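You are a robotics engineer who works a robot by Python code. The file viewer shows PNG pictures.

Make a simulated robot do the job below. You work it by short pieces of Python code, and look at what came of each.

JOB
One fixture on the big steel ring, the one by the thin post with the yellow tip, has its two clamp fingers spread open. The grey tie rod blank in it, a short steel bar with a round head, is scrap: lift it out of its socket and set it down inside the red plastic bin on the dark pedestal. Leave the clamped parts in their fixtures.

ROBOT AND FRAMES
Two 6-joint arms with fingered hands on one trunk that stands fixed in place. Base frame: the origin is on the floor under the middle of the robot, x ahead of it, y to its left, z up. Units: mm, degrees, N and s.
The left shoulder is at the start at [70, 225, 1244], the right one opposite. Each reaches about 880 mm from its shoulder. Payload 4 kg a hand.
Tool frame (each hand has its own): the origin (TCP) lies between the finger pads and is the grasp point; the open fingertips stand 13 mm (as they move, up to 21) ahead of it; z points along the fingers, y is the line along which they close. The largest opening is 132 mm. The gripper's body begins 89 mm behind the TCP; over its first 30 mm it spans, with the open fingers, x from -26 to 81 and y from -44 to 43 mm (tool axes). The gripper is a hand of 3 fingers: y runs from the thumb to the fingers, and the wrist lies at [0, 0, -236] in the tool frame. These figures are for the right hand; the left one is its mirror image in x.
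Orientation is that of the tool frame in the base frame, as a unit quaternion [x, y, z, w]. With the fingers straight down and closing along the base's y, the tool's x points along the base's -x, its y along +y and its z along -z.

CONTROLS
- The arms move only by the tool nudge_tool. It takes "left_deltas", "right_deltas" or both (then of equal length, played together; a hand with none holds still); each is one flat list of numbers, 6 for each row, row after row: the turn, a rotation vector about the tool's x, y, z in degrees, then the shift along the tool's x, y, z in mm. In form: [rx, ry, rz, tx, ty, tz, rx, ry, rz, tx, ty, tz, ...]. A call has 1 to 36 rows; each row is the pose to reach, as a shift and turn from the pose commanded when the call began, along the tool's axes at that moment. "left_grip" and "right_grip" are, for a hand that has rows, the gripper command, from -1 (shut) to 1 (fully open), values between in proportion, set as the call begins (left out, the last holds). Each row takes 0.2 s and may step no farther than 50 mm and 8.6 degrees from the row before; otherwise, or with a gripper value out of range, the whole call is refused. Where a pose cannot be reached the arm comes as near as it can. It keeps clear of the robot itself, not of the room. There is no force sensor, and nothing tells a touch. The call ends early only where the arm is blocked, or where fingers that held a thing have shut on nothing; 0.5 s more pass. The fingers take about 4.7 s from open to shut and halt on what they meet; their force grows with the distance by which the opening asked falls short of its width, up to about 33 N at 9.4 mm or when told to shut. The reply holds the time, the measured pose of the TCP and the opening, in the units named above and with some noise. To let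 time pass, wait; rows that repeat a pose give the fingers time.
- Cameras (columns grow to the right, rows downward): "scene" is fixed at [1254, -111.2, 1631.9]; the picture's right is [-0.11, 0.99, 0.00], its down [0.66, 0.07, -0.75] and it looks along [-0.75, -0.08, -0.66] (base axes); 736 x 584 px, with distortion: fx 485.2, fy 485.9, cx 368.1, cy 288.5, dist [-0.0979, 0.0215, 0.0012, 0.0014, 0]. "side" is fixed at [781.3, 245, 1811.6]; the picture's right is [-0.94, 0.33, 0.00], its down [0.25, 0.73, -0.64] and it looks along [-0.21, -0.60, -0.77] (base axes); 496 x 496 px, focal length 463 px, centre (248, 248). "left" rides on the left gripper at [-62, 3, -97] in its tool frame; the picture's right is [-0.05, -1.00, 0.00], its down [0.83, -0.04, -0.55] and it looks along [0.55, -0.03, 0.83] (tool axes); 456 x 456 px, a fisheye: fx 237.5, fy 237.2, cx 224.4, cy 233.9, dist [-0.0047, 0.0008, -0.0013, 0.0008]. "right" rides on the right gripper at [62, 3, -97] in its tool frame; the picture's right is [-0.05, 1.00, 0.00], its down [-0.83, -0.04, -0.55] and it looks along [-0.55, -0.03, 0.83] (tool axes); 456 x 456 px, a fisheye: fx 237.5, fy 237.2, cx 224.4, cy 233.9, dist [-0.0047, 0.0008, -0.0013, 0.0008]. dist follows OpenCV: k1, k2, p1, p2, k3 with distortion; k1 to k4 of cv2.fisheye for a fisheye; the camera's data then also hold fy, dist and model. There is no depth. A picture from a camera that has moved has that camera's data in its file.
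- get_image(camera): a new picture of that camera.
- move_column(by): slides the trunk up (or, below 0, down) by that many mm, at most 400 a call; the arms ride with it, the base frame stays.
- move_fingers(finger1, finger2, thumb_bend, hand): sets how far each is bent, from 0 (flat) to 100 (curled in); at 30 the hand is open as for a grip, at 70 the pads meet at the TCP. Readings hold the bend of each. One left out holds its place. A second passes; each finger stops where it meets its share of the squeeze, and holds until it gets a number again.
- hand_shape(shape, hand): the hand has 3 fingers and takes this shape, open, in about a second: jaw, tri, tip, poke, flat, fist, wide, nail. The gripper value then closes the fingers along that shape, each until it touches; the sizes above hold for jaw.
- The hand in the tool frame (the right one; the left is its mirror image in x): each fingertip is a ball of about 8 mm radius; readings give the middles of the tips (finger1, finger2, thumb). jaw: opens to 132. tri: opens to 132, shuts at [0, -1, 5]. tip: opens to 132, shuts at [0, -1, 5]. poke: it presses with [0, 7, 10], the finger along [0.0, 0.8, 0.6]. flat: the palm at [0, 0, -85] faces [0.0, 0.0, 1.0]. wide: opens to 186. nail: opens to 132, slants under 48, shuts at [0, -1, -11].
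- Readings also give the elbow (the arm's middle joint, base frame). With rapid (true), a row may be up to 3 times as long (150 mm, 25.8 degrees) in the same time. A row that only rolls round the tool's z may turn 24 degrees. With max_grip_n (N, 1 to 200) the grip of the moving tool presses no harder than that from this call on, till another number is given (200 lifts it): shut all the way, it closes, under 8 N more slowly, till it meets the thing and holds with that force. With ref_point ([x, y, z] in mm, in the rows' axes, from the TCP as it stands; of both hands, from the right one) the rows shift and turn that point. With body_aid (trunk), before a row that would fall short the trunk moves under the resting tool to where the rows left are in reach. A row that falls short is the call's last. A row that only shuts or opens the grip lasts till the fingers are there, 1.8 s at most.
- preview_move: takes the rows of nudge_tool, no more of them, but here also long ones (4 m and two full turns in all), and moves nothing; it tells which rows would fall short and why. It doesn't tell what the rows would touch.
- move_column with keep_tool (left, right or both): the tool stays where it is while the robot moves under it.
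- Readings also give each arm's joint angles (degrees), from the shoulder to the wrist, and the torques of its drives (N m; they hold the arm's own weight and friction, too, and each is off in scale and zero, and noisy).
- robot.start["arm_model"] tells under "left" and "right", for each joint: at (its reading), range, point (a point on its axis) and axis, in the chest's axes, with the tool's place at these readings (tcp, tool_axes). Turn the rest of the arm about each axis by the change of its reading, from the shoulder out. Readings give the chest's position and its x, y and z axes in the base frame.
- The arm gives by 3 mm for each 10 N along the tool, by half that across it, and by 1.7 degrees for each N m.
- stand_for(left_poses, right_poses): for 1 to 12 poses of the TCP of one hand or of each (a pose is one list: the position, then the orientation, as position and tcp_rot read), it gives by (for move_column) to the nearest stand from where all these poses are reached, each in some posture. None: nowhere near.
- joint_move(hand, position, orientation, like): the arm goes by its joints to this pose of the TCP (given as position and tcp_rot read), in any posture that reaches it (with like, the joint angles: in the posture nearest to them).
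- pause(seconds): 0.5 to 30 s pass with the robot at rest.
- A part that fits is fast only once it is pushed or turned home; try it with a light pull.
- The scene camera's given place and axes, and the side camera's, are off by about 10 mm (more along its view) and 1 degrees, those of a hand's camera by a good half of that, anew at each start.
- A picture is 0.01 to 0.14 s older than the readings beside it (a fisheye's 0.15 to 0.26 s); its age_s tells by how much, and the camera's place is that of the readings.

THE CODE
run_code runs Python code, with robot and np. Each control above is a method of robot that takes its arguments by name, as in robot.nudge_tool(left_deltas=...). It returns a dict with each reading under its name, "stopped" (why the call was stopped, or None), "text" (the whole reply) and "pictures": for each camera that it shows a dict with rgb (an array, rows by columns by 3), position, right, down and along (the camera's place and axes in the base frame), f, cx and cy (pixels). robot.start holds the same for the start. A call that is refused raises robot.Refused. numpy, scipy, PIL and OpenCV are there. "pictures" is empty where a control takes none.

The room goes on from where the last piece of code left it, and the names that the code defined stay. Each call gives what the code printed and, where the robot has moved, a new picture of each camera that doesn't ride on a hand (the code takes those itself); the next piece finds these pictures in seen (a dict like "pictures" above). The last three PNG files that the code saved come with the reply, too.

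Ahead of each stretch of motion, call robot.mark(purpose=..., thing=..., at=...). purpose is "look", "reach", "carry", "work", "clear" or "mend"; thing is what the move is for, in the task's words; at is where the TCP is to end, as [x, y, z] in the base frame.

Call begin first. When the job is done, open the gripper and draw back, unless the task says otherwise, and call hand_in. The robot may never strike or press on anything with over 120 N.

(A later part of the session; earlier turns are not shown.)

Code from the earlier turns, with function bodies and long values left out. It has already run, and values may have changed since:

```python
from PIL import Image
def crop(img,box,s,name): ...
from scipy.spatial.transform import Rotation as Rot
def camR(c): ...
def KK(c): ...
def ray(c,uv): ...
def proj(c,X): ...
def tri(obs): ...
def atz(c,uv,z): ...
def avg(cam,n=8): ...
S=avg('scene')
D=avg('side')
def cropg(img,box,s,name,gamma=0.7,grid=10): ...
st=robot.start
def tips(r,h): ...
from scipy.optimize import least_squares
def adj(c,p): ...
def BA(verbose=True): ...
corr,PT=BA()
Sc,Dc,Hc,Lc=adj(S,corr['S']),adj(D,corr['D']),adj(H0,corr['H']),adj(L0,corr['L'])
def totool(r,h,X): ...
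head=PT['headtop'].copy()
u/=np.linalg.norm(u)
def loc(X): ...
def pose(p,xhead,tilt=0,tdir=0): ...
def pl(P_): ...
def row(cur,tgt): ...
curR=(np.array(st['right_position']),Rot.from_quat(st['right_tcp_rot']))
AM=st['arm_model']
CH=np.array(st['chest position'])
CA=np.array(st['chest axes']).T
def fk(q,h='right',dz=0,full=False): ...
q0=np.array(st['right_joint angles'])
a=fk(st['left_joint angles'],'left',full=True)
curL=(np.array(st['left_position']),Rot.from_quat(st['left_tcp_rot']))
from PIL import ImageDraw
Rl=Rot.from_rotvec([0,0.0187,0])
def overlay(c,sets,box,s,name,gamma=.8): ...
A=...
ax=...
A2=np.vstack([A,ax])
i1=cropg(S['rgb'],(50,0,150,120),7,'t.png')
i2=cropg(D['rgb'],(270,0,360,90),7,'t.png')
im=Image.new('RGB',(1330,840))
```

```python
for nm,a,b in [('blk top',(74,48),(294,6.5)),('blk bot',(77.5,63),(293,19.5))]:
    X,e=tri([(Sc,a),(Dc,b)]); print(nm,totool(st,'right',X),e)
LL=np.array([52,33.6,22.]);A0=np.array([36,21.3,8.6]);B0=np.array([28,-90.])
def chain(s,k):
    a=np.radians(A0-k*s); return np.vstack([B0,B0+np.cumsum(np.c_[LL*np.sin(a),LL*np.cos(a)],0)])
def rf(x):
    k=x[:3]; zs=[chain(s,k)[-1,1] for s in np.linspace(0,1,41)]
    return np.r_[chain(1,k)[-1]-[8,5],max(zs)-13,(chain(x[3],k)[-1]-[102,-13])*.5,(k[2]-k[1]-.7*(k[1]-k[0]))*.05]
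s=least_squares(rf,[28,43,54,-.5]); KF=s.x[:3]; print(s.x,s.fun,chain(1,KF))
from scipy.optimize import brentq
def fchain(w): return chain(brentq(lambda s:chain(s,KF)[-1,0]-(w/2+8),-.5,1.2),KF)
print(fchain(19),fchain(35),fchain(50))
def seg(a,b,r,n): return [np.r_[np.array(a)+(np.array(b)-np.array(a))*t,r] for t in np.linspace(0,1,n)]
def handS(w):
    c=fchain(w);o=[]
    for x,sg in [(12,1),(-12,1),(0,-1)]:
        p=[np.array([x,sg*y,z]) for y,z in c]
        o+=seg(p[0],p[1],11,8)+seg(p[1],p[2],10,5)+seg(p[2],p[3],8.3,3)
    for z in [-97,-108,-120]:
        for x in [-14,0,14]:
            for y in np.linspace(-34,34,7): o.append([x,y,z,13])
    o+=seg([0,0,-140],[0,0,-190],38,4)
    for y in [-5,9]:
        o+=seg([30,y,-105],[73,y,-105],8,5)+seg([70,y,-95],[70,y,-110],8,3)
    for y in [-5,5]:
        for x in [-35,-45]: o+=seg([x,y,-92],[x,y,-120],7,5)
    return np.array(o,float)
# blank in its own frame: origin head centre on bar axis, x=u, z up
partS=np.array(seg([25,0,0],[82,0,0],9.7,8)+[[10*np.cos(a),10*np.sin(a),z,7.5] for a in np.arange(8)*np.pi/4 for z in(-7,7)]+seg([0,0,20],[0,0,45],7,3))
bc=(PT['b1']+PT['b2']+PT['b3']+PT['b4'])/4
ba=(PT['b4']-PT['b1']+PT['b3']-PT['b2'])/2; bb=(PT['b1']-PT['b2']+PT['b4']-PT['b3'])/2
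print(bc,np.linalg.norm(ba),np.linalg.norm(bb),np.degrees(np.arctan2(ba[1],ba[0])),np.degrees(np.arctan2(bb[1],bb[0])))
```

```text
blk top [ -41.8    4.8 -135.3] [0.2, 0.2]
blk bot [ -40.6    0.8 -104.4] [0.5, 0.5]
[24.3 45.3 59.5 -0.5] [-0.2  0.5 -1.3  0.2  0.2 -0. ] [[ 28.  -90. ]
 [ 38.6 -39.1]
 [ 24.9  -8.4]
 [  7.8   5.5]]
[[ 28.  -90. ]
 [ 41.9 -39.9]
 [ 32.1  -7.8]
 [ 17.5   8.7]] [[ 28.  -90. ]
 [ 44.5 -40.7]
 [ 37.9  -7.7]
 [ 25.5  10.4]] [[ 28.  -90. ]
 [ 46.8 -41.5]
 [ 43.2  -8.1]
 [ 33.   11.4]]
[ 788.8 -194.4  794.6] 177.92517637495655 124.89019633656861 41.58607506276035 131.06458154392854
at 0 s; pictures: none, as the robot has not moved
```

```python
from scipy.optimize import differential_evolution, minimize
def handS2(w):
    h=handS(w); m=h[:,0]<-30; h[m,2]-=13; return h
HS={w:handS2(w) for w in [19,27,35,43,50,60]}
def sdbox(P,c,h,yaw=0):
    cs,sn=np.cos(np.radians(yaw)),np.sin(np.radians(yaw)); d=P-c
    q=np.abs(np.c_[d[:,0]*cs+d[:,1]*sn,-d[:,0]*sn+d[:,1]*cs,d[:,2]])-h
    return np.linalg.norm(np.maximum(q,0),axis=1)+np.minimum(q.max(1),0)
BY=41.4; ea=np.array([np.cos(np.radians(BY)),np.sin(np.radians(BY)),0]); eb=np.array([-ea[1],ea[0],0])
def binclr(P,r):
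    d=P-bc; a=86-np.abs(d@ea); b=59.5-np.abs(d@eb); m=np.minimum(a,b); h=P[:,2]-796
    return np.where(h>0,np.hypot(np.maximum(m,0),h),np.maximum(m,h))-r
def fixclr(P,r): # P in (u,n,z)
    ds=[sdbox(P,[57,-79,982],[58,7,8],51.5),sdbox(P,[-57,-79,982],[58,7,8],128.5),sdbox(P,[92.5,-20.5,984],[11,10,11],51.5),sdbox(P,[-92.5,-20.5,984],[11,10,11],128.5),
        sdbox(P,[25,140,900],[25,35,106])]
    return np.min(ds,0)-r
# part frame: x=u, y=-n, z=up
def grasp(ug,al,be,ga):
    return np.array([ug,0,0.]),Rot.from_euler('xy',[al,be],degrees=True)*Rot.from_euler('z',ga,degrees=True)*Rot.from_matrix(np.diag([1,-1,-1.]))
UY=np.degrees(np.arctan2(u[1],u[0])); Rp0=Rot.from_euler('z',UY,degrees=True); pp0=np.array([head[0],head[1],955.])
def ev(x,mode,flip,show=False):
    ug,al,be,ga,px,py,psi,ro,pi=x
    if mode=='head': ug=0;wo,wr=50,43
    else: ga=0;wo,wr=35,27
    g,Rg=grasp(ug,al,be,ga+180*flip)
    H=HS[wo]; Q=Rg.apply(H[:,:3])+g
    c1=fixclr(np.c_[Q[:,0],-Q[:,1],Q[:,2]+955],H[:,3]).min()
    wl=g+Rg.apply([0,0,-236]); w1=Rp0.apply(wl)+pp0; r1=np.linalg.norm(w1-[70.7,-225,1244])
    Rp=Rot.from_euler('xyz',[ro,pi,psi],degrees=True)
    Pp=Rp.apply(partS[:,:3]); z=699-(Pp[:,2]-partS[:,3]).min()
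    pp=np.array([px,py,z])-Rp.apply(g)*[1,1,0]
    c2=binclr(Pp+pp,partS[:,3]).min()
    H=HS[wr]; c3=binclr(Rp.apply(Rg.apply(H[:,:3])+g)+pp,H[:,3]).min()
    w2=Rp.apply(wl)+pp; r2=np.linalg.norm(w2-[66,-225,1004])
    if show: print(mode,flip,np.array([ug,al,be,ga,px,py,psi,ro,pi]),'clr',np.array([c1,c2,c3]),'reach',np.array([r1,r2]),'z',(Rp*Rg).apply([0,0,100]),'x',(Rp*Rg).apply([100,0,0]))
    return -min(c1,c2,c3)+2*max(0,r1-636)+2*max(0,r2-637)+.03*abs(ro)+.03*abs(be)+.1*abs(pi-3)+0.01*abs(al)+.01*abs(ga)
import time;t0=time.time();RES={}
for mode in ['bar','head']:
  for flip in [0,1]:
    for lo in [-50,130]:
      b=[(37,60),(-30,30),(-28,28),(-35,35),(740,830),(-250,-150),(lo,lo+180),(-20,20),(-3,9)]
      s=differential_evolution(ev,b,args=(mode,flip),popsize=7,maxiter=60,seed=1,polish=False); RES[mode,flip,lo]=s.x; ev(s.x,mode,flip,True)
print(time.time()-t0)
```

```text
bar 0 [  43.8   -6.5   -2.1    0.   792.2 -186.6  105.1  -18.9   -2. ] clr [12.2  6.2  2.2] reach [633.7 637. ] z [ 39.6  17.7 -90.1] x [-27.1  96.    7. ]
bar 0 [  56.5   27.    -1.5    0.   815.  -203.5  275.4    2.7   -1.9] clr [12.6  5.1  3.9] reach [563.6 637.2] z [ 49.9  -0.6 -86.7] x [  9.2 -99.4   6. ]
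bar 1 [  37.6   -6.1    4.     0.   794.8 -190.4  114.6  -19.    -0.9] clr [4.8 5.  4.6] reach [616.9 636.8] z [ 40.8  12.7 -90.4] x [ 39.5 -91.7   5. ]
bar 1 [  43.7   11.9   14.5    0.   812.4 -190.6  259.3   15.     3. ] clr [ 3.6 12.7  2.6] reach [540.1 637.2] z [ 49.1  20.2 -84.7] x [11.4 95.  29.2]
head 0 [   0.    -0.2    9.1  -19.8  755.9 -245.1   67.2  -19.    -2.1] clr [31.   9.9 -4.3] reach [618.8 635. ] z [ 25.2 -24.  -93.7] x [70.  71.4  0.5]
head 0 [   0.    -5.4   26.5   12.1  826.6 -175.8  178.7  -13.9    8.1] clr [4.9 5.8 3.5] reach [575.9 635.8] z [ 56.5  29.1 -77.2] x [-79.1  -7.5 -60.7]
head 1 [   0.   -11.7   13.    -6.2  815.  -219.6  122.1  -12.3    5.4] clr [24.2  5.1  4.3] reach [631.9 636.6] z [ 50.   -4.3 -86.5] x [ 38.3 -88.5  26.6]
head 1 [   0.    -4.8   19.1  -17.8  801.3 -193.2  191.1    1.     8.1] clr [19.4 16.2  6.6] reach [596. 637.] z [ 43.5  15.5 -88.7] x [ 89.9 -12.9  41.8]
11.477703094482422
at 0 s; pictures: none, as the robot has not moved
```

```python
def ev2(x,mode,flip,maxdrop,show=False):
    ug,al,be,ga,px,py,psi,ro,pi=x
    if mode=='head': ug=0;wo,wr=50,43
    else: ga=0;wo,wr=35,27
    g,Rg=grasp(ug,al,be,ga+180*flip)
    H=HS[wo]; Q=Rg.apply(H[:,:3])+g
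    c1=fixclr(np.c_[Q[:,0],-Q[:,1],Q[:,2]+955],H[:,3]).min()
    wl=g+Rg.apply([0,0,-236]); w1=Rp0.apply(wl)+pp0; r1=np.linalg.norm(w1-[70.7,-225,1244])
    Rp=Rot.from_euler('xyz',[ro,pi,psi],degrees=True)
    Pp=Rp.apply(partS[:,:3]); z=699-(Pp[:,2]-partS[:,3]).min()
    pp=np.array([px,py,z])-Rp.apply(g)*[1,1,0]
    drop=(Rp.apply([23,0,2])+pp)[2]-715
    c2=binclr(Pp+pp,partS[:,3]).min()
    H=HS[wr]; cc=binclr(Rp.apply(Rg.apply(H[:,:3])+g)+pp,H[:,3]); c3=cc.min()
    w2=Rp.apply(wl)+pp; r2=np.linalg.norm(w2-[66,-225,1004])
    if show: print(mode,flip,np.array([ug,al,be,ga,px,py,psi,ro,pi]),'clr',np.array([c1,c2,c3]),H[cc.argmin(),:3],'drop %.0f'%drop,'reach',np.array([r1,r2]),'z',(Rp*Rg).apply([0,0,100]))
    return -min(c1,c2,c3)+2*max(0,r1-632)+2*max(0,r2-638)+2*max(0,drop-maxdrop)+.02*abs(ro)+.05*abs(be)+0.01*abs(al)+.01*abs(ga)
t0=time.time()
for md in [8,14,20]:
  for mode,flip,lo in [('bar',0,-40),('head',1,130)]:
      b=[(37,60),(-20,20),(-15,20),(-25,25),(750,830),(-240,-150),(lo,lo+130),(-25,25),(-32,32)]
      s=differential_evolution(ev2,b,args=(mode,flip,md),popsize=10,maxiter=150,seed=1,polish=False); RES[mode,flip,md]=s.x; ev2(s.x,mode,flip,md,True)
print(time.time()-t0)
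```

```text
bar 0 [  53.    -2.8   -3.6    0.   785.  -201.    68.2  -13.4  -12.2] clr [ 7.6 12.5  7.4] [ 14. -34. -97.] drop 8 reach [623.2 637.8] z [ 35.6  14.3 -92.4]
head 1 [   0.    -4.1   17.7  -15.2  804.1 -181.5  193.    -5.3   12.1] clr [20.9 12.2  9.8] [ 12.   45.8 -41.1] drop 8 reach [598.5 637.9] z [ 44.5  26.6 -85.5]
bar 0 [  45.4    0.4    3.1    0.   799.1 -183.8   85.8  -23.9  -24.1] clr [11.8 14.  11. ] [ -14.  -34. -108.] drop 14 reach [599.4 637.8] z [ 42.1  29.4 -85.8]
head 1 [   0.    -0.5    5.7  -22.4  793.7 -193.9  190.9   -1.7   18.2] clr [25.9 13.1 13.1] [ -45.   -5. -105.] drop 14 reach [631.3 637.9] z [ 39.   11.3 -91.4]
bar 0 [  43.6   -0.2    5.8    0.   798.3 -184.4   87.1  -23.5  -25.9] clr [11.3 15.2 11.4] [-12.   43.2 -40.3] drop 15 reach [592.7 638. ] z [ 41.5  28.5 -86.4]
head 1 [   0.    12.3   -0.3  -25.   795.5 -197.3  188.    -4.6   24.5] clr [34.6 15.3 15.2] [ -45.    5. -105.] drop 20 reach [630.4 633.7] z [ 42.1  -7.5 -90.4]
29.700671911239624
at 0 s; pictures: none, as the robot has not moved
```

```python
def fk2(q,dz=0,lean=True):
    P,R=fk(q,'right',dz)
    return (Rl.apply(P),Rl*R) if lean else (P,R)
idx=[0,1,3,4,5,6]
def ik(T,qi,dz=0,lean=True):
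    def f(x):
        q=np.zeros(7);q[idx]=x;P,R=fk2(q,dz,lean)
        return np.r_[P-T[0],300*(R.inv()*T[1]).as_rotvec()]
    s=least_squares(f,np.array(qi)[idx]);q=np.zeros(7);q[idx]=s.x;return q,np.linalg.norm(s.fun)
Gp=pp0+45*u
Tg=pose(Gp,UY); print(Gp,UY)
from scipy.spatial.transform import Slerp
def bez(ps,t):
    ps=[np.array(p,float) for p in ps]
    while len(ps)>1: ps=[a+(b-a)*t for a,b in zip(ps[:-1],ps[1:])]
    return ps[0]
def path(T0,ctrl,T1,n,ease=True):
    ps=[T0[0]]+list(ctrl)+[T1[0]]; ts=np.linspace(0,1,300); C=np.array([bez(ps,t) for t in ts]); L=np.r_[0,np.cumsum(np.linalg.norm(np.diff(C,axis=0),axis=1))]
    sl=Slerp([0,1],Rot.concatenate([T0[1],T1[1]])); out=[]
    for k in range(1,n+1):
        s=k/n
        if ease: s=.4*s+.6*(3*s*s-2*s**3)
        s=min(s,1.)
        out.append((bez(ps,np.interp(s*L[-1],L,ts)),sl(s)))
    return out
Tpre=pose(Gp+[0,0,80],UY)
pa=path(curR,[[Gp[0]-30,Gp[1]-50,1140]],Tpre,12)
for lean in [True,False]:
    q=q0
    for T in pa:
        q,e=ik(T,q,0,lean); print(T[0],q,round(e,1))
rows=sum([row(curR,T) for T in pa],[])
print(robot.preview_move(right_deltas=rows)['text'])
Tb=(np.array([799,-184,737.]),Rot.from_euler('xyz',[-24,-27,86],degrees=True)*Rot.from_matrix(np.diag([1,-1,-1.])))
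print(ik(Tb,q,-240),ik(Tb,q,-240,False))
```

```text
[ 507.1 -650.1  955. ] 165.60155083950679
[ 279.9 -798.  1207.7] [170.7  68.    0.   27.  109.8 104.6  32.3] 0.0
[ 299.3 -788.2 1200.6] [172.7  68.5   0.   32.5 109.1 103.5  38. ] 0.0
[ 323.2 -775.9 1191. ] [172.3  68.5   0.   37.4 110.5 101.6  44. ] 0.0
[ 350.2 -761.4 1179.1] [169.7  67.7   0.   41.4 113.6  98.8  49.7] 0.0
[ 379.  -745.5 1164.8] [165.3  66.2   0.   44.6 118.   95.1  54.9] 0.0
[ 407.8 -728.7 1148.2] [160.   64.1   0.   47.1 123.   91.   59.5] 0.0
[ 435.1 -711.7 1129.5] [154.4  61.6   0.   49.  128.1  86.7  63.5] 0.0
[ 459.3 -695.2 1109. ] [149.2  59.2   0.   50.5 132.7  82.5  66.8] 0.0
[ 479.1 -679.9 1087.6] [144.6  57.1   0.   52.  136.5  78.6  69.8] 0.0
[ 493.5 -666.9 1066.7] [141.1  55.5   0.   53.4 139.2  75.1  72.2] 0.0
[ 502.5 -656.7 1048.4] [138.5  54.5   0.   54.9 140.9  72.1  74.2] 0.0
[ 507.1 -650.1 1035. ] [136.9  54.    0.   56.  141.8  70.   75.6] 0.0
[ 279.9 -798.  1207.7] [145.5  63.7   0.   10.7 130.2 105.   25.2] 0.2
[ 299.3 -788.2 1200.6] [155.9  64.5   0.   23.7 123.  101.6  34.3] 0.0
[ 323.2 -775.9 1191. ] [157.1  64.2   0.   29.8 123.   99.2  40.6] 0.0
[ 350.2 -761.4 1179.1] [155.4  63.1   0.   34.1 125.4  96.4  46.3] 0.0
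[ 379.  -745.5 1164.8] [152.   61.4   0.   37.3 129.2  93.1  51.3] 0.0
[ 407.8 -728.7 1148.2] [147.5  59.3   0.   39.5 133.7  89.6  55.7] 0.0
[ 435.1 -711.7 1129.5] [142.7  56.9   0.   41.1 138.2  86.1  59.5] 0.0
[ 459.3 -695.2 1109. ] [138.1  54.5   0.   42.3 142.4  82.6  62.9] 0.0
[ 479.1 -679.9 1087.6] [134.1  52.5   0.   43.6 145.8  79.2  65.8] 0.0
[ 493.5 -666.9 1066.7] [131.1  51.    0.   45.  148.3  76.1  68.3] 0.0
[ 502.5 -656.7 1048.4] [128.9  50.    0.   46.5 149.9  73.4  70.3] 0.0
[ 507.1 -650.1 1035. ] [127.6  49.5   0.   47.7 150.7  71.4  71.7] 0.0
every row is in reach
right fingertips at the last pose, as now bent (base frame): [[512.0, -576.0, 1028.0], [535.0, -582.0, 1028.0], [487.0, -723.0, 1031.0]]
(array([105.5,   5. ,   0. ,  42.8, 217.1,  41.9, 161. ]), np.float64(1.930767331188037e-13)) (array([ 96.6,   4.6,   0. ,  26.8, 213.2,  48.7, 167.5]), np.float64(3.970646087013942e-10))
at 0 s; pictures: scene, side
```

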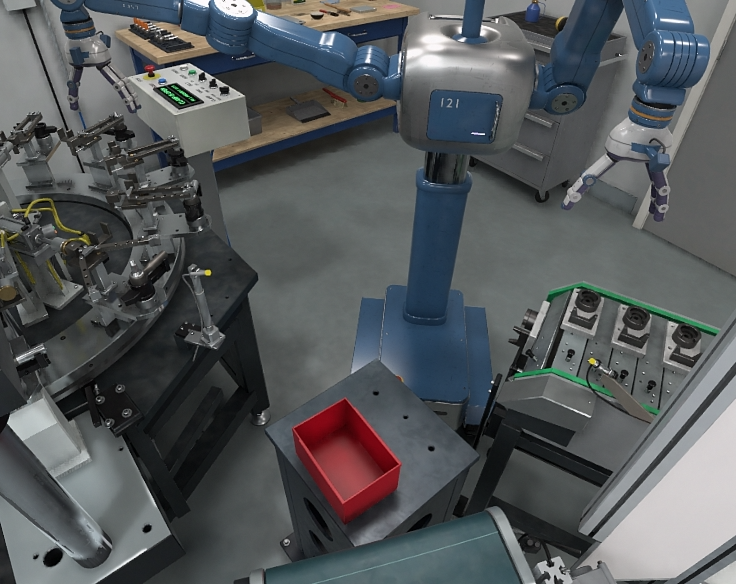

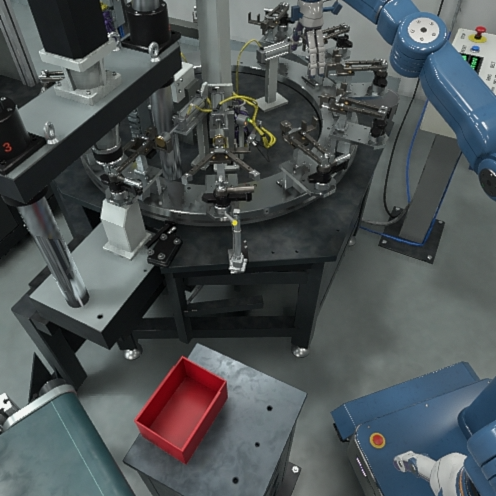

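```python
ths=np.radians(np.linspace(10.8,144,400)); Aa=322.6+317.5*np.cos(ths)+30*np.sin(ths); Bb=-30-317.5*np.sin(ths)+30*np.cos(ths); Dd=np.hypot(Aa,Bb)
Rli=Rl.inv().as_matrix()
def ikc(P,Rm,dz=0,lean=True):
    if lean: P=Rli@P;Rm=Rli@Rm
    w=CA.T@(P-236*Rm[:,2]-CH-CA[:,2]*dz)-[46.3,-225,1.3]; M=CA.T@Rm; d=np.linalg.norm(w)
    th=np.interp(-d,-Dd,ths); A=np.interp(-d,-Dd,Aa); B=np.interp(-d,-Dd,Bb)
    j2=np.arcsin(np.clip(-w[1]/A,-1,1)); el=np.arctan2(w[2],w[0])-np.arctan2(B,A*np.cos(j2))
    e=np.array([np.cos(el)*np.cos(j2),-np.sin(j2),np.sin(el)*np.cos(j2)]); g=np.array([-np.sin(el),0,np.cos(el)])
    f=np.cos(th)*e-np.sin(th)*g;o=np.sin(th)*e+np.cos(th)*g;m=np.cross(e,g);z=M[:,2]
    j5=np.arctan2(z@m,z@o);j6=np.arccos(z@f); k=np.cross(f,z);k/=np.linalg.norm(k)
    j7=np.arctan2(-k@M[:,0],k@M[:,1])
    return np.array([np.degrees(el)+89,np.degrees(j2),0,np.degrees(th),np.degrees(j5)%360,np.degrees(j6),(90-np.degrees(j7)+180)%360-180]),d
for T in [pa[1],pa[-1]]: print(ikc(T[0],T[1].as_matrix()))
print(ikc(Tb[0],Tb[1].as_matrix(),-240))
```

```text
(array([173.2,  68.6,   0. ,  32.8, 108.8, 103.5,  38.2]), np.float64(631.022092738598))
(array([137.1,  54.1,   0. ,  56.1, 141.8,  70. ,  75.7]), np.float64(593.139911335315))
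(array([105.6,   4.9,   0. ,  42.8, 217.1,  41.9, 161. ]), np.float64(617.9059950006074))
at 0 s; pictures: none, as the robot has not moved
```

```python
def ev3(x,mode,flip,maxdrop,show=False):
    ug,al,be,ga,px,py,psi,ro,pi=x
    if mode=='head': ug=0;wo,wr=50,43
    else: ga=0;wo,wr=35,27
    g,Rg=grasp(ug,al,be,ga+180*flip); Mg=Rg.as_matrix()
    H=HS[wo]; Q=H[:,:3]@Mg.T+g
    c1=fixclr(np.c_[Q[:,0],-Q[:,1],Q[:,2]+955],H[:,3]).min()
    M0=Rp0.as_matrix(); q1,r1=ikc(M0@g+pp0,M0@Mg,0,False)
    Mp=Rot.from_euler('xyz',[ro,pi,psi],degrees=True).as_matrix()
    Pp=partS[:,:3]@Mp.T; z=699-(Pp[:,2]-partS[:,3]).min()
    pp=np.array([px,py,z])-(Mp@g)*[1,1,0]
    drop=(Mp@[23,0,2]+pp)[2]-715
    c2=binclr(Pp+pp,partS[:,3]).min()
    H=HS[wr]; cc=binclr((H[:,:3]@Mg.T+g)@Mp.T+pp,H[:,3]); c3=cc.min()
    q2,r2=ikc(Mp@g+pp,Mp@Mg,-240,False)
    if show: print(mode,flip,np.array([ug,al,be,ga,px,py,psi,ro,pi]),'clr',np.array([c1,c2,c3]),H[cc.argmin(),:3],'drop %.0f'%drop,'reach',np.array([r1,r2]),'z',(Mp@Mg)[:,2]*100,'\n     ',q1,q2)
    lim=max(0,q1[4]-161)+max(0,q2[4]-161)+max(0,abs(q2[6])-166)
    return -min(c1,c2,c3)+2*lim+2*max(0,r1-632)+2*max(0,r2-639)+2*max(0,drop-maxdrop)+.02*abs(ro)+.05*abs(be)+0.01*abs(al)+.01*abs(ga)
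t0=time.time()
for mode in ['bar','head']:
  for flip in [0,1]:
    for lo in [-50,130]:
      b=[(37,62),(-25,28),(-15,20),(-30,30),(750,830),(-250,-150),(lo,lo+180),(-25,25),(-32,32)]
      s=differential_evolution(ev3,b,args=(mode,flip,15),popsize=10,maxiter=150,seed=1,polish=False); RES[mode,flip,lo]=s.x; ev3(s.x,mode,flip,15,True)
print(time.time()-t0)
```

```text
bar 0 [  50.6    2.3    1.3    0.   788.3 -216.8  -16.1   -7.9  -28.2] clr [10.1 10.  10. ] [12.  35.  -7.7] drop 15 reach [596.9 631.7] z [ 40.5 -21.9 -88.8] 
      [121.8  50.8   0.   54.3 149.8  58.3  74.1] [101.3  -5.7   0.   32.2 161.   47.4 -56.3]
bar 0 [  54.8   17.7    7.2    0.   788.9 -219.3  283.9    0.4  -27. ] clr [9.6 9.6 9.6] [-14.  34. -97.] drop 14 reach [546.1 638.6] z [ 37.8 -23.8 -89.5] 
      [132.   52.4   0.   74.4 114.2  47.6 105.5] [ 97.5  -5.7   0.   24.  160.9  53.5  -2.5]
bar 1 [  37.4   -3.    17.2    0.   782.5 -228.2   52.1  -23.4  -20.7] clr [-0.3 -0.2 -0.4] [  0.  34. -97.] drop 12 reach [566.3 638.1] z [ 35.4 -24.2 -90.3] 
      [ 135.7   62.9    0.    67.2  140.5   42.5 -105.3] [ 97.   -5.    0.   24.7 161.   53.6  59.7]
bar 1 [  42.8   13.8   15.4    0.   762.5 -229.8  255.8    5.2  -27.9] clr [4.6 4.6 4.5] [ 70.  -5. -95.] drop 15 reach [534.8 638.7] z [ 26.4 -27.2 -92.5] 
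      [137.2  58.4   0.   78.1 107.5  41.2 -71.2] [  97.6   -5.5    0.    23.8  161.    60.7 -156.2]
head 0 [   0.    14.2    1.6  -24.5  756.1 -208.6  -19.3  -23.7  -21. ] clr [38.3 -6.  -6.2] [-14.   0. -97.] drop 13 reach [620.5 638.3] z [ 25.5 -26.4 -93. ] 
      [109.1  40.6   0.   41.1 151.3  59.  103.3] [ 96.3  -7.3   0.   24.4 161.   59.9 -28.7]
head 0 [   0.    26.4    2.7   29.8  778.6 -222.3  173.1  -14.5   19.4] clr [22.  -1.3 -1.1] [ 70.   9. -95.] drop 15 reach [602.1 638.4] z [ 33.6 -24.9 -90.8] 
      [112.4  37.7   0.   51.8 131.9  53.3  67.1] [ 97.4  -5.7   0.   24.3 160.9  55.6  84.3]
head 1 [   0.     7.2    3.2   -1.9  798.9 -227.1  112.4  -24.8   19.3] clr [39.   7.8  7.7] [  0.  -29.5  11. ] drop 15 reach [625.8 638.9] z [ 41.9 -22.4 -88. ] 
      [ 107.9   42.9    0.    37.2  160.6   61.2 -106.9] [ 96.3  -4.7   0.   23.5 161.   50.   -8.6]
head 1 [   0.    10.3    4.2  -17.8  786.1 -215.6  174.5    1.4   19.2] clr [33.9  7.3  7.2] [ -45.   -5. -105.] drop 15 reach [617. 639.] z [ 36.8 -23.8 -89.9] 
      [111.4  42.9   0.   43.3 154.   56.6 -86. ] [ 96.7  -6.    0.   23.4 161.   54.  -49.6]
60.14323878288269
at 0 s; pictures: none, as the robot has not moved
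```

```python
for md in [6,10]:
    for lo in [250,315]:
      b=[(37,56),(-15,28),(-10,20),(0,1),(750,830),(-250,-150),(lo,lo+65),(-25,25),(-32,5)]
      s=differential_evolution(ev3,b,args=('bar',0,md),popsize=10,maxiter=150,seed=2,polish=False); ev3(s.x,'bar',0,md,True)
print('fixed grasp')
for md in [10,14]:
    for lo in [250,315]:
      b=[(48,48.1),(12,12.1),(5,5.1),(0,1),(750,830),(-250,-150),(lo,lo+65),(-25,25),(-32,5)]
      s=differential_evolution(ev3,b,args=('bar',0,md),popsize=8,maxiter=100,seed=2,polish=False); ev3(s.x,'bar',0,md,True)
# press frame
for nm,o in {'col base':[(Sc,(90,549)),(Dc,(77.5,298))],'hole':[(Sc,(147,529)),(Dc,(99.5,316))]}.items(): print(nm,tri(o))
for z in [1200,1300,1400]: print(z,[atz(Dc,uv,z) for uv in [(18,181),(178,44)]])
```

```text
bar 0 [  56.    16.7   -6.2    0.   787.7 -230.5  273.8    4.3   -9.8] clr [13.3  3.2  2.8] [ -45.    5. -105.] drop 6 reach [594.1 638.9] z [ 37.4 -23.7 -89.7] 
      [118.   43.5   0.   55.6 137.3  61.2  86.5] [ 95.7  -4.7   0.   23.5 160.9  52.2   7.6]
bar 0 [  54.2    4.5  -10.     0.   780.  -221.5  315.8   -0.8  -14.8] clr [13.2  2.7  2.7] [ -45.    5. -105.] drop 9 reach [630.4 638.5] z [ 34.4 -24.5 -90.7] 
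      [105.4  43.3   0.   33.4 160.4  75.8  68.5] [ 96.7  -5.7   0.   24.2 160.9  54.6 -32.3]
bar 0 [  55.8   15.5   -3.5    0.   788.1 -221.7  288.8    0.8  -17.5] clr [12.5  6.7  6.6] [-14.  34. -97.] drop 10 reach [586.  638.6] z [ 37.7 -23.4 -89.6] 
      [121.1  45.5   0.   59.3 135.   58.1  88.2] [ 96.6  -5.4   0.   23.9 161.   52.7  -7.4]
bar 0 [  56.     1.6   -7.4    0.   783.4 -220.1  337.3   -6.6  -17.6] clr [10.3  5.8  5.5] [-14. -34. -97.] drop 10 reach [625.  638.9] z [ 35.6 -24.1 -90.3] 
      [109.1  45.6   0.   37.8 160.6  72.6  67.9] [ 96.5  -5.7   0.   23.4 161.   54.5 -52.7]
fixed grasp
bar 0 [  48.1   12.1    5.1    0.   783.2 -234.9  260.    10.8  -16.7] clr [15.   2.8  2.8] [  0.  -35.   -7.7] drop 10 reach [568. 639.] z [ 35.1 -24.5 -90.4] 
      [128.2  51.2   0.   66.6 129.4  49.7  91.9] [ 96.3  -4.4   0.   23.4 161.   54.2  19.8]
bar 0 [  48.    12.     5.     0.   785.1 -218.6  350.7  -22.4  -28.8] clr [15.1  9.3  9.3] [-14. -34. -97.] drop 16 reach [568.3 638.6] z [ 36.2 -24.2 -90. ] 
      [128.1  51.1   0.   66.5 129.6  49.8  91.8] [ 97.4  -5.9   0.   23.9 161.   54.5 -62.1]
bar 0 [  48.1   12.1    5.     0.   784.1 -217.8  288.8    3.1  -26. ] clr [15.   7.2  7.2] [-14.  34. -97.] drop 14 reach [568.1 638.9] z [ 35.8 -24.2 -90.2] 
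      [128.2  51.1   0.   66.5 129.5  49.7  91.9] [ 97.   -5.9   0.   23.4 161.   54.8  -7.4]
bar 0 [  48.    12.     5.     0.   785.  -218.7  350.8  -22.6  -28.7] clr [15.   9.3  9.3] [-12.   43.2 -40.3] drop 16 reach [568.1 638.9] z [ 36.1 -24.2 -90.1] 
      [128.2  51.2   0.   66.5 129.5  49.7  91.8] [ 97.2  -5.9   0.   23.5 161.   54.9 -62.2]
col base (array([1005.2, -637.3,  694.5]), [3.9, 3.9])
hole (array([ 953. , -549.2,  695.7]), [0.0, 0.0])
1200 [array([ 988.2, -557.5, 1200. ]), array([  557.7, -1013.8,  1200. ])]
1300 [array([ 953.6, -425.4, 1300. ]), array([ 593.6, -807. , 1300. ])]
1400 [array([ 919. , -293.2, 1400. ]), array([ 629.4, -600.2, 1400. ])]
at 0 s; pictures: none, as the robot has not moved
```

```python
g,Rg=grasp(52,15,0,0)
RG=Rp0*Rg; Gp=pp0+Rp0.apply(g); zg=RG.apply([0,0,1])
Tpre=(Gp-85*zg,RG); print(Gp,Tpre[0])
pa=path(curR,[[385,-790,1150],Tpre[0]-70*zg],Tpre,17)
prev=curR
for T in pa:
    print(T[0],round(np.linalg.norm(T[0]-prev[0])),ikc(T[0],T[1].as_matrix())[0],round(ikc(T[0],T[1].as_matrix(),0,False)[1]));prev=T
rows=sum([row(curR,T) for T in pa],[])
print(robot.preview_move(right_deltas=rows)['text'])
```

```text
[ 500.3 -648.3  955. ] [ 505.8 -627.  1037.1]
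[ 276.  -803.2 1207.5] 11 [168.9  67.8   0.   24.8 110.8 104.2  30.3] 645
[ 288.8 -800.1 1200.9] 15 [170.7  68.4   0.   28.9 109.5 102.8  34.2] 642
[ 304.3 -794.9 1193.1] 18 [172.4  69.    0.   33.6 108.1 101.2  38.9] 638
[ 321.9 -787.1 1184.3] 21 [173.8  69.6   0.   38.7 106.9  99.5  44.2] 632
[ 340.8 -776.9 1175. ] 23 [174.5  70.    0.   43.9 106.   97.7  49.8] 626
[ 360.5 -764.2 1165.2] 25 [174.4  70.1   0.   48.9 105.6  95.6  55.5] 618
[ 380.4 -749.6 1155.2] 27 [173.3  69.7   0.   53.7 105.9  93.2  61.3] 610
[ 400.1 -733.4 1144.9] 27 [171.2  68.6   0.   58.  107.   90.4  66.9] 601
[ 419.2 -716.3 1134.4] 28 [168.3  66.8   0.   61.8 108.6  87.2  72.2] 593
[ 437.4 -698.7 1123.6] 27 [164.9  64.6   0.   65.1 110.6  83.8  77.2] 586
[ 454.3 -681.3 1112.4] 27 [161.3  61.9   0.   67.8 112.7  80.4  81.8] 580
[ 469.6 -664.8 1100.8] 25 [157.6  59.1   0.   69.9 114.9  77.   85.9] 575
[ 482.9 -649.8 1088.6] 23 [154.1  56.3   0.   71.6 116.8  73.8  89.5] 571
[ 493.9 -637.5 1075.5] 21 [150.8  53.9   0.   72.7 118.4  70.9  92.6] 568
[ 501.6 -629.  1061.5] 18 [147.9  52.1   0.   73.5 119.5  68.3  95. ] 567
[ 505.4 -625.9 1047.7] 15 [145.5  51.2   0.   73.8 119.9  66.2  96.7] 566
[ 505.8 -627.  1037.1] 11 [144.   51.1   0.   73.8 119.7  64.9  97.6] 566
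every row is in reach
right fingertips at the last pose, as now bent (base frame): [[510.0, -557.0, 1011.0], [533.0, -563.0, 1011.0], [486.0, -698.0, 1052.0]]
at 0 s; pictures: scene, side
```

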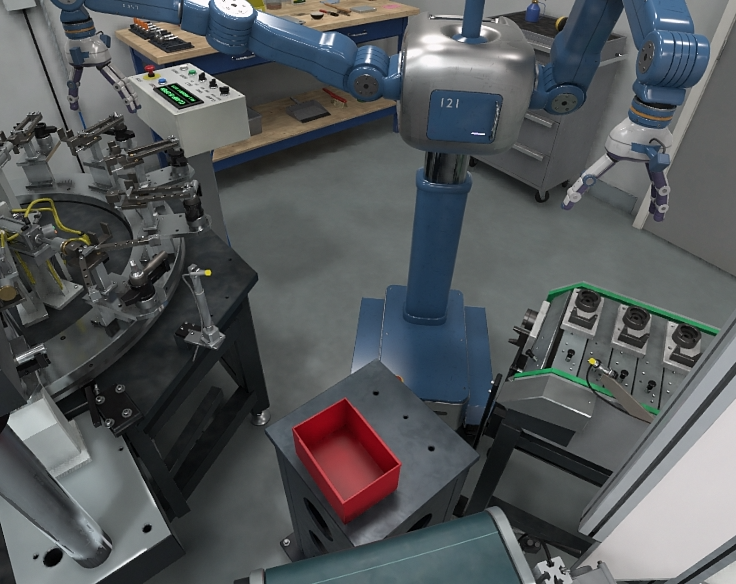

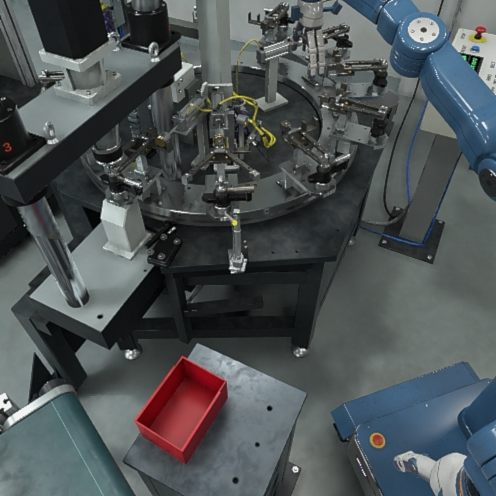

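```python
def path(T0,ctrl,T1,n,ease=.6,rot=(0,1)):
    ps=[T0[0]]+list(ctrl)+[T1[0]]; ts=np.linspace(0,1,300); C=np.array([bez(ps,t) for t in ts]); L=np.r_[0,np.cumsum(np.linalg.norm(np.diff(C,axis=0),axis=1))]
    sl=Slerp([0,1],Rot.concatenate([T0[1],T1[1]])); out=[]
    for k in range(1,n+1):
        s=k/n
        s=min((1-ease)*s+ease*(3*s*s-2*s**3),1.)
        r=np.clip((s-rot[0])/(rot[1]-rot[0]),0,1); r=.5*r+.5*(3*r*r-2*r**3)
        out.append((bez(ps,np.interp(s*L[-1],L,ts)),sl(r)))
    return out
print('cable loop',tri([(Sc,(86,237)),(Dc,(273,139)),(Hc,(157,155))]))
pa=path(curR,[[365,-790,1115],Tpre[0]-70*zg],Tpre,17,rot=(.2,.95))
prev=curR
for T in pa:
    print(T[0],round(np.linalg.norm(T[0]-prev[0])),ikc(T[0],T[1].as_matrix())[0],round(ikc(T[0],T[1].as_matrix(),0,False)[1]));prev=T
rows=sum([row(curR,T) for T in pa],[])
print(robot.preview_move(right_deltas=rows)['text'])
```

```text
cable loop (array([ 301.2, -948.4,  863.2]), [11.5, 13.4, 6.0])
[ 274.2 -803.3 1205.1] 11 [168.4  68.    0.   24.1 111.2 104.4  29.4] 645
[ 285.  -800.3 1195.6] 15 [169.6  68.8   0.   27.5 110.5 103.2  32.1] 643
[ 298.5 -795.2 1184.8] 18 [170.8  69.6   0.   31.3 109.9 101.8  35.3] 640
[ 314.3 -787.6 1173.3] 21 [171.6  70.3   0.   35.5 109.6 100.3  39. ] 636
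[ 331.9 -777.5 1161.9] 23 [173.4  71.3   0.   41.  108.   98.7  44.2] 630
[ 350.8 -765.  1150.8] 25 [175.3  72.4   0.   47.1 105.8  96.9  50.6] 621
[ 370.3 -750.5 1140.2] 27 [176.   72.9   0.   53.  104.3  94.8  57.4] 610
[ 390.1 -734.5 1130.3] 27 [174.9  72.5   0.   58.3 103.9  92.2  64.3] 600
[ 409.7 -717.6 1120.8] 28 [172.2  70.9   0.   63.  104.8  88.9  71. ] 590
[ 428.6 -700.1 1111.7] 27 [168.2  68.2   0.   66.8 106.7  85.   77.3] 581
[ 446.7 -682.9 1102.7] 27 [163.8  64.8   0.   69.7 109.1  81.   82.9] 575
[ 463.3 -666.3 1093.5] 25 [159.3  61.1   0.   71.8 111.7  77.3  87.8] 570
[ 478.3 -651.3 1083.8] 23 [155.1  57.5   0.   73.1 114.3  73.9  91.7] 567
[ 490.9 -638.5 1073.1] 21 [151.3  54.4   0.   73.9 116.6  70.9  94.7] 565
[ 500.4 -629.4 1060.8] 18 [148.   52.1   0.   74.1 118.4  68.3  96.7] 565
[ 505.2 -625.9 1047.6] 14 [145.5  51.1   0.   74.  119.4  66.2  97.6] 565
[ 505.8 -627.  1037.1] 11 [144.   51.1   0.   73.8 119.7  64.9  97.6] 566
every row is in reach
right fingertips at the last pose, as now bent (base frame): [[510.0, -557.0, 1011.0], [533.0, -563.0, 1011.0], [486.0, -698.0, 1052.0]]
at 0 s; pictures: scene, side
```

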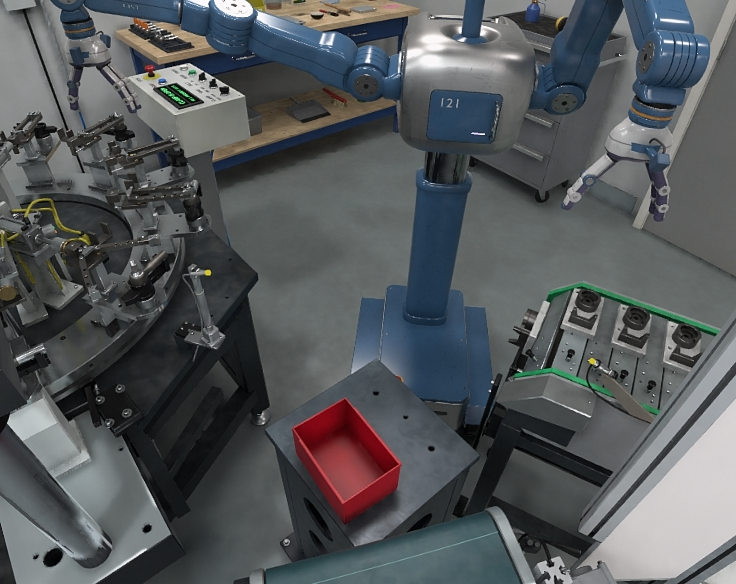

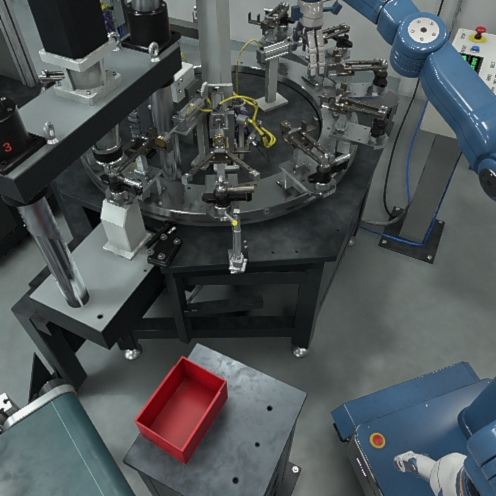

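```python
pa=path(curR,[[430,-780,1150],Tpre[0]-70*zg],Tpre,17,rot=(.3,.97))
prev=curR
for T in pa:
    print(T[0],round(np.linalg.norm(T[0]-prev[0])),ikc(T[0],T[1].as_matrix())[0],round(ikc(T[0],T[1].as_matrix(),0,False)[1]));prev=T
rows=sum([row(curR,T) for T in pa],[])
print(robot.preview_move(right_deltas=rows)['text'])
```

```text
[ 276.6 -803.  1208.5] 11 [164.8  67.    0.   21.6 114.4 104.5  28.1] 647
[ 290.3 -800.  1203.2] 15 [162.1  66.5   0.   22.1 117.2 103.4  29.4] 647
[ 306.9 -795.3 1196.7] 18 [159.8  66.    0.   23.6 119.8 102.   31.4] 647
[ 325.7 -788.6 1189. ] 21 [158.1  65.4   0.   26.  121.9 100.3  34.1] 646
[ 346.1 -779.5 1180.4] 24 [156.9  64.7   0.   29.2 123.7  98.3  37.3] 644
[ 367.1 -768.  1171.1] 26 [156.5  64.1   0.   33.4 124.8  96.   41.3] 640
[ 388.3 -754.2 1161.2] 27 [158.3  63.9   0.   40.2 123.2  92.9  47.9] 633
[ 408.8 -738.4 1150.8] 28 [159.4  63.4   0.   46.9 121.4  89.6  55.2] 623
[ 428.3 -721.2 1139.9] 28 [159.6  62.6   0.   53.  120.   86.3  62.6] 613
[ 446.3 -703.1 1128.6] 28 [158.8  61.2   0.   58.5 119.   82.9  70. ] 602
[ 462.5 -684.8 1116.8] 27 [157.2  59.3   0.   63.2 118.5  79.6  76.9] 592
[ 476.6 -667.2 1104.4] 26 [154.9  57.1   0.   66.9 118.5  76.4  83.1] 583
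[ 488.3 -651.1 1091.3] 24 [152.4  54.9   0.   69.8 118.9  73.4  88.4] 576
[ 497.4 -637.8 1077.2] 21 [149.8  52.9   0.   71.9 119.3  70.7  92.7] 571
[ 503.3 -628.9 1062.2] 18 [147.4  51.5   0.   73.3 119.6  68.2  95.7] 567
[ 505.7 -625.8 1047.9] 15 [145.4  50.9   0.   73.9 119.6  66.2  97.5] 566
[ 505.8 -627.  1037.1] 11 [144.   51.1   0.   73.8 119.7  64.9  97.6] 566
every row is in reach
right fingertips at the last pose, as now bent (base frame): [[510.0, -557.0, 1011.0], [533.0, -563.0, 1011.0], [486.0, -698.0, 1052.0]]
at 0 s; pictures: scene, side
```

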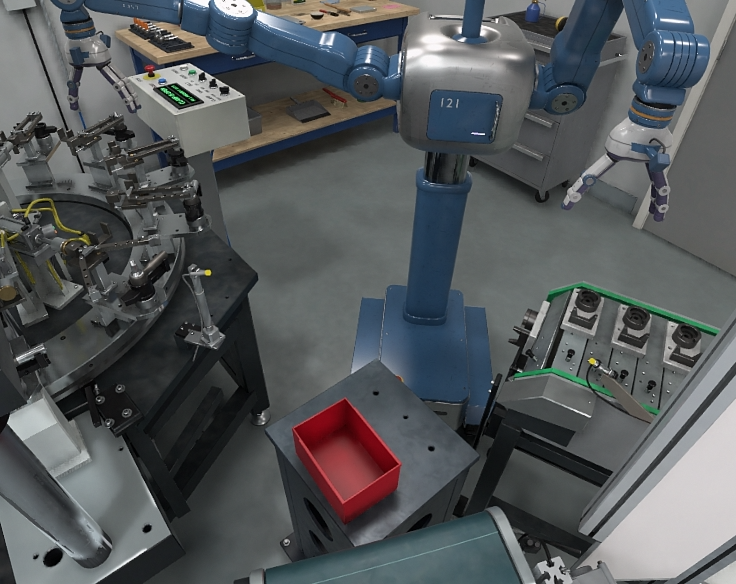

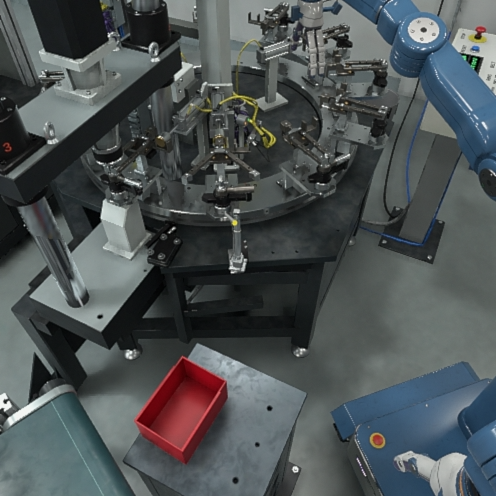

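```python
pa=path(curR,[[412,-780,1150],Tpre[0]-70*zg],Tpre,17,rot=(.3,.97))
print(max(ikc(T[0],T[1].as_matrix())[0][0] for T in pa))
rows=sum([row(curR,T) for T in pa],[])
pv=robot.preview_move(right_deltas=rows)['text']; assert pv.startswith('every'),pv
robot.mark(purpose='reach',thing='grey tie rod blank',at=[float(v) for v in Gp])
r=robot.nudge_tool(right_deltas=rows,right_grip=-0.42)
print(r['text'])
def cur(r): return np.array(r['right_position']),Rot.from_quat(r['right_tcp_rot'])
print('err',np.array(row(cur(r),Tpre)))
r1=r;S1=avg('scene');D1=avg('side');H1=avg('right')
overlay(adj(S1,corr['S']),[(tips(r,'right'),'lime')],(60,120,240,330),5,'a.png')
overlay(adj(D1,corr['D']),[(tips(r,'right'),'lime')],(170,70,310,240),6,'b.png')
Pm=[PT[k] for k in ['studtop','headtop','barend','clampR','clampL','posttop','yellow']]+[Gp]
overlay(adj(H1,corr['H']),[(tips(r,'right'),'lime'),(Pm,'red')],(0,0,456,456),3,'c.png')
```

```text
165.6645036243938
t: 4.5
left_position: [546.3, 224.8, 1203.0]
left_tcp_rot: [0.0, 1.0, 0.0, -0.002]
left_grip_width: 131.9
left_shape: jaw
left_bend: [30.0, 30.0, 30.0]
left_fingertips: [[-11.8, 73.8, 4.7], [11.7, 73.1, 5.6], [-0.2, -75.2, 3.6]]
left_joint angles: [159.3, -0.1, 0.0, 90.1, 0.1, -68.3, 90.0]
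left_joint torques: [9.37, -0.15, -1.76, -8.48, 0.23, -0.03, 0.19]
left_elbow: [213.5, 225.4, 1534.0]
right_position: [504.8, -627.8, 1036.6]
right_tcp_rot: [0.125, 0.983, -0.135, -0.015]
right_grip_width: 37.6
right_shape: jaw
right_bend: [59.0, 59.0, 58.0]
right_fingertips: [[12.1, 26.3, 4.8], [-12.2, 27.0, 5.8], [0.0, -27.0, 3.8]]
right_joint angles: [144.4, 51.5, 0.0, 74.6, 118.3, 64.8, 98.6]
right_joint torques: [10.52, -11.03, 0.42, -3.43, -0.42, 0.18, -0.07]
right_elbow: [211.2, -477.1, 1390.1]
right joints allow a turn about the tool's z of: [70.0, -260.0]
trunk travel left (down, up): [-777.0, 63.0]
chest position: [24.5, -0.5, 1243.6]
chest axes: [[0.9998, 0.0, -0.0191], [0.0, 1.0, 0.0], [0.0191, 0.0, 0.9998]]
err [-0.6  0.2 -0.1 -0.7  0.8 -0.7]
at 5 s; pictures: scene, side, a.png, b.png, c.png
```

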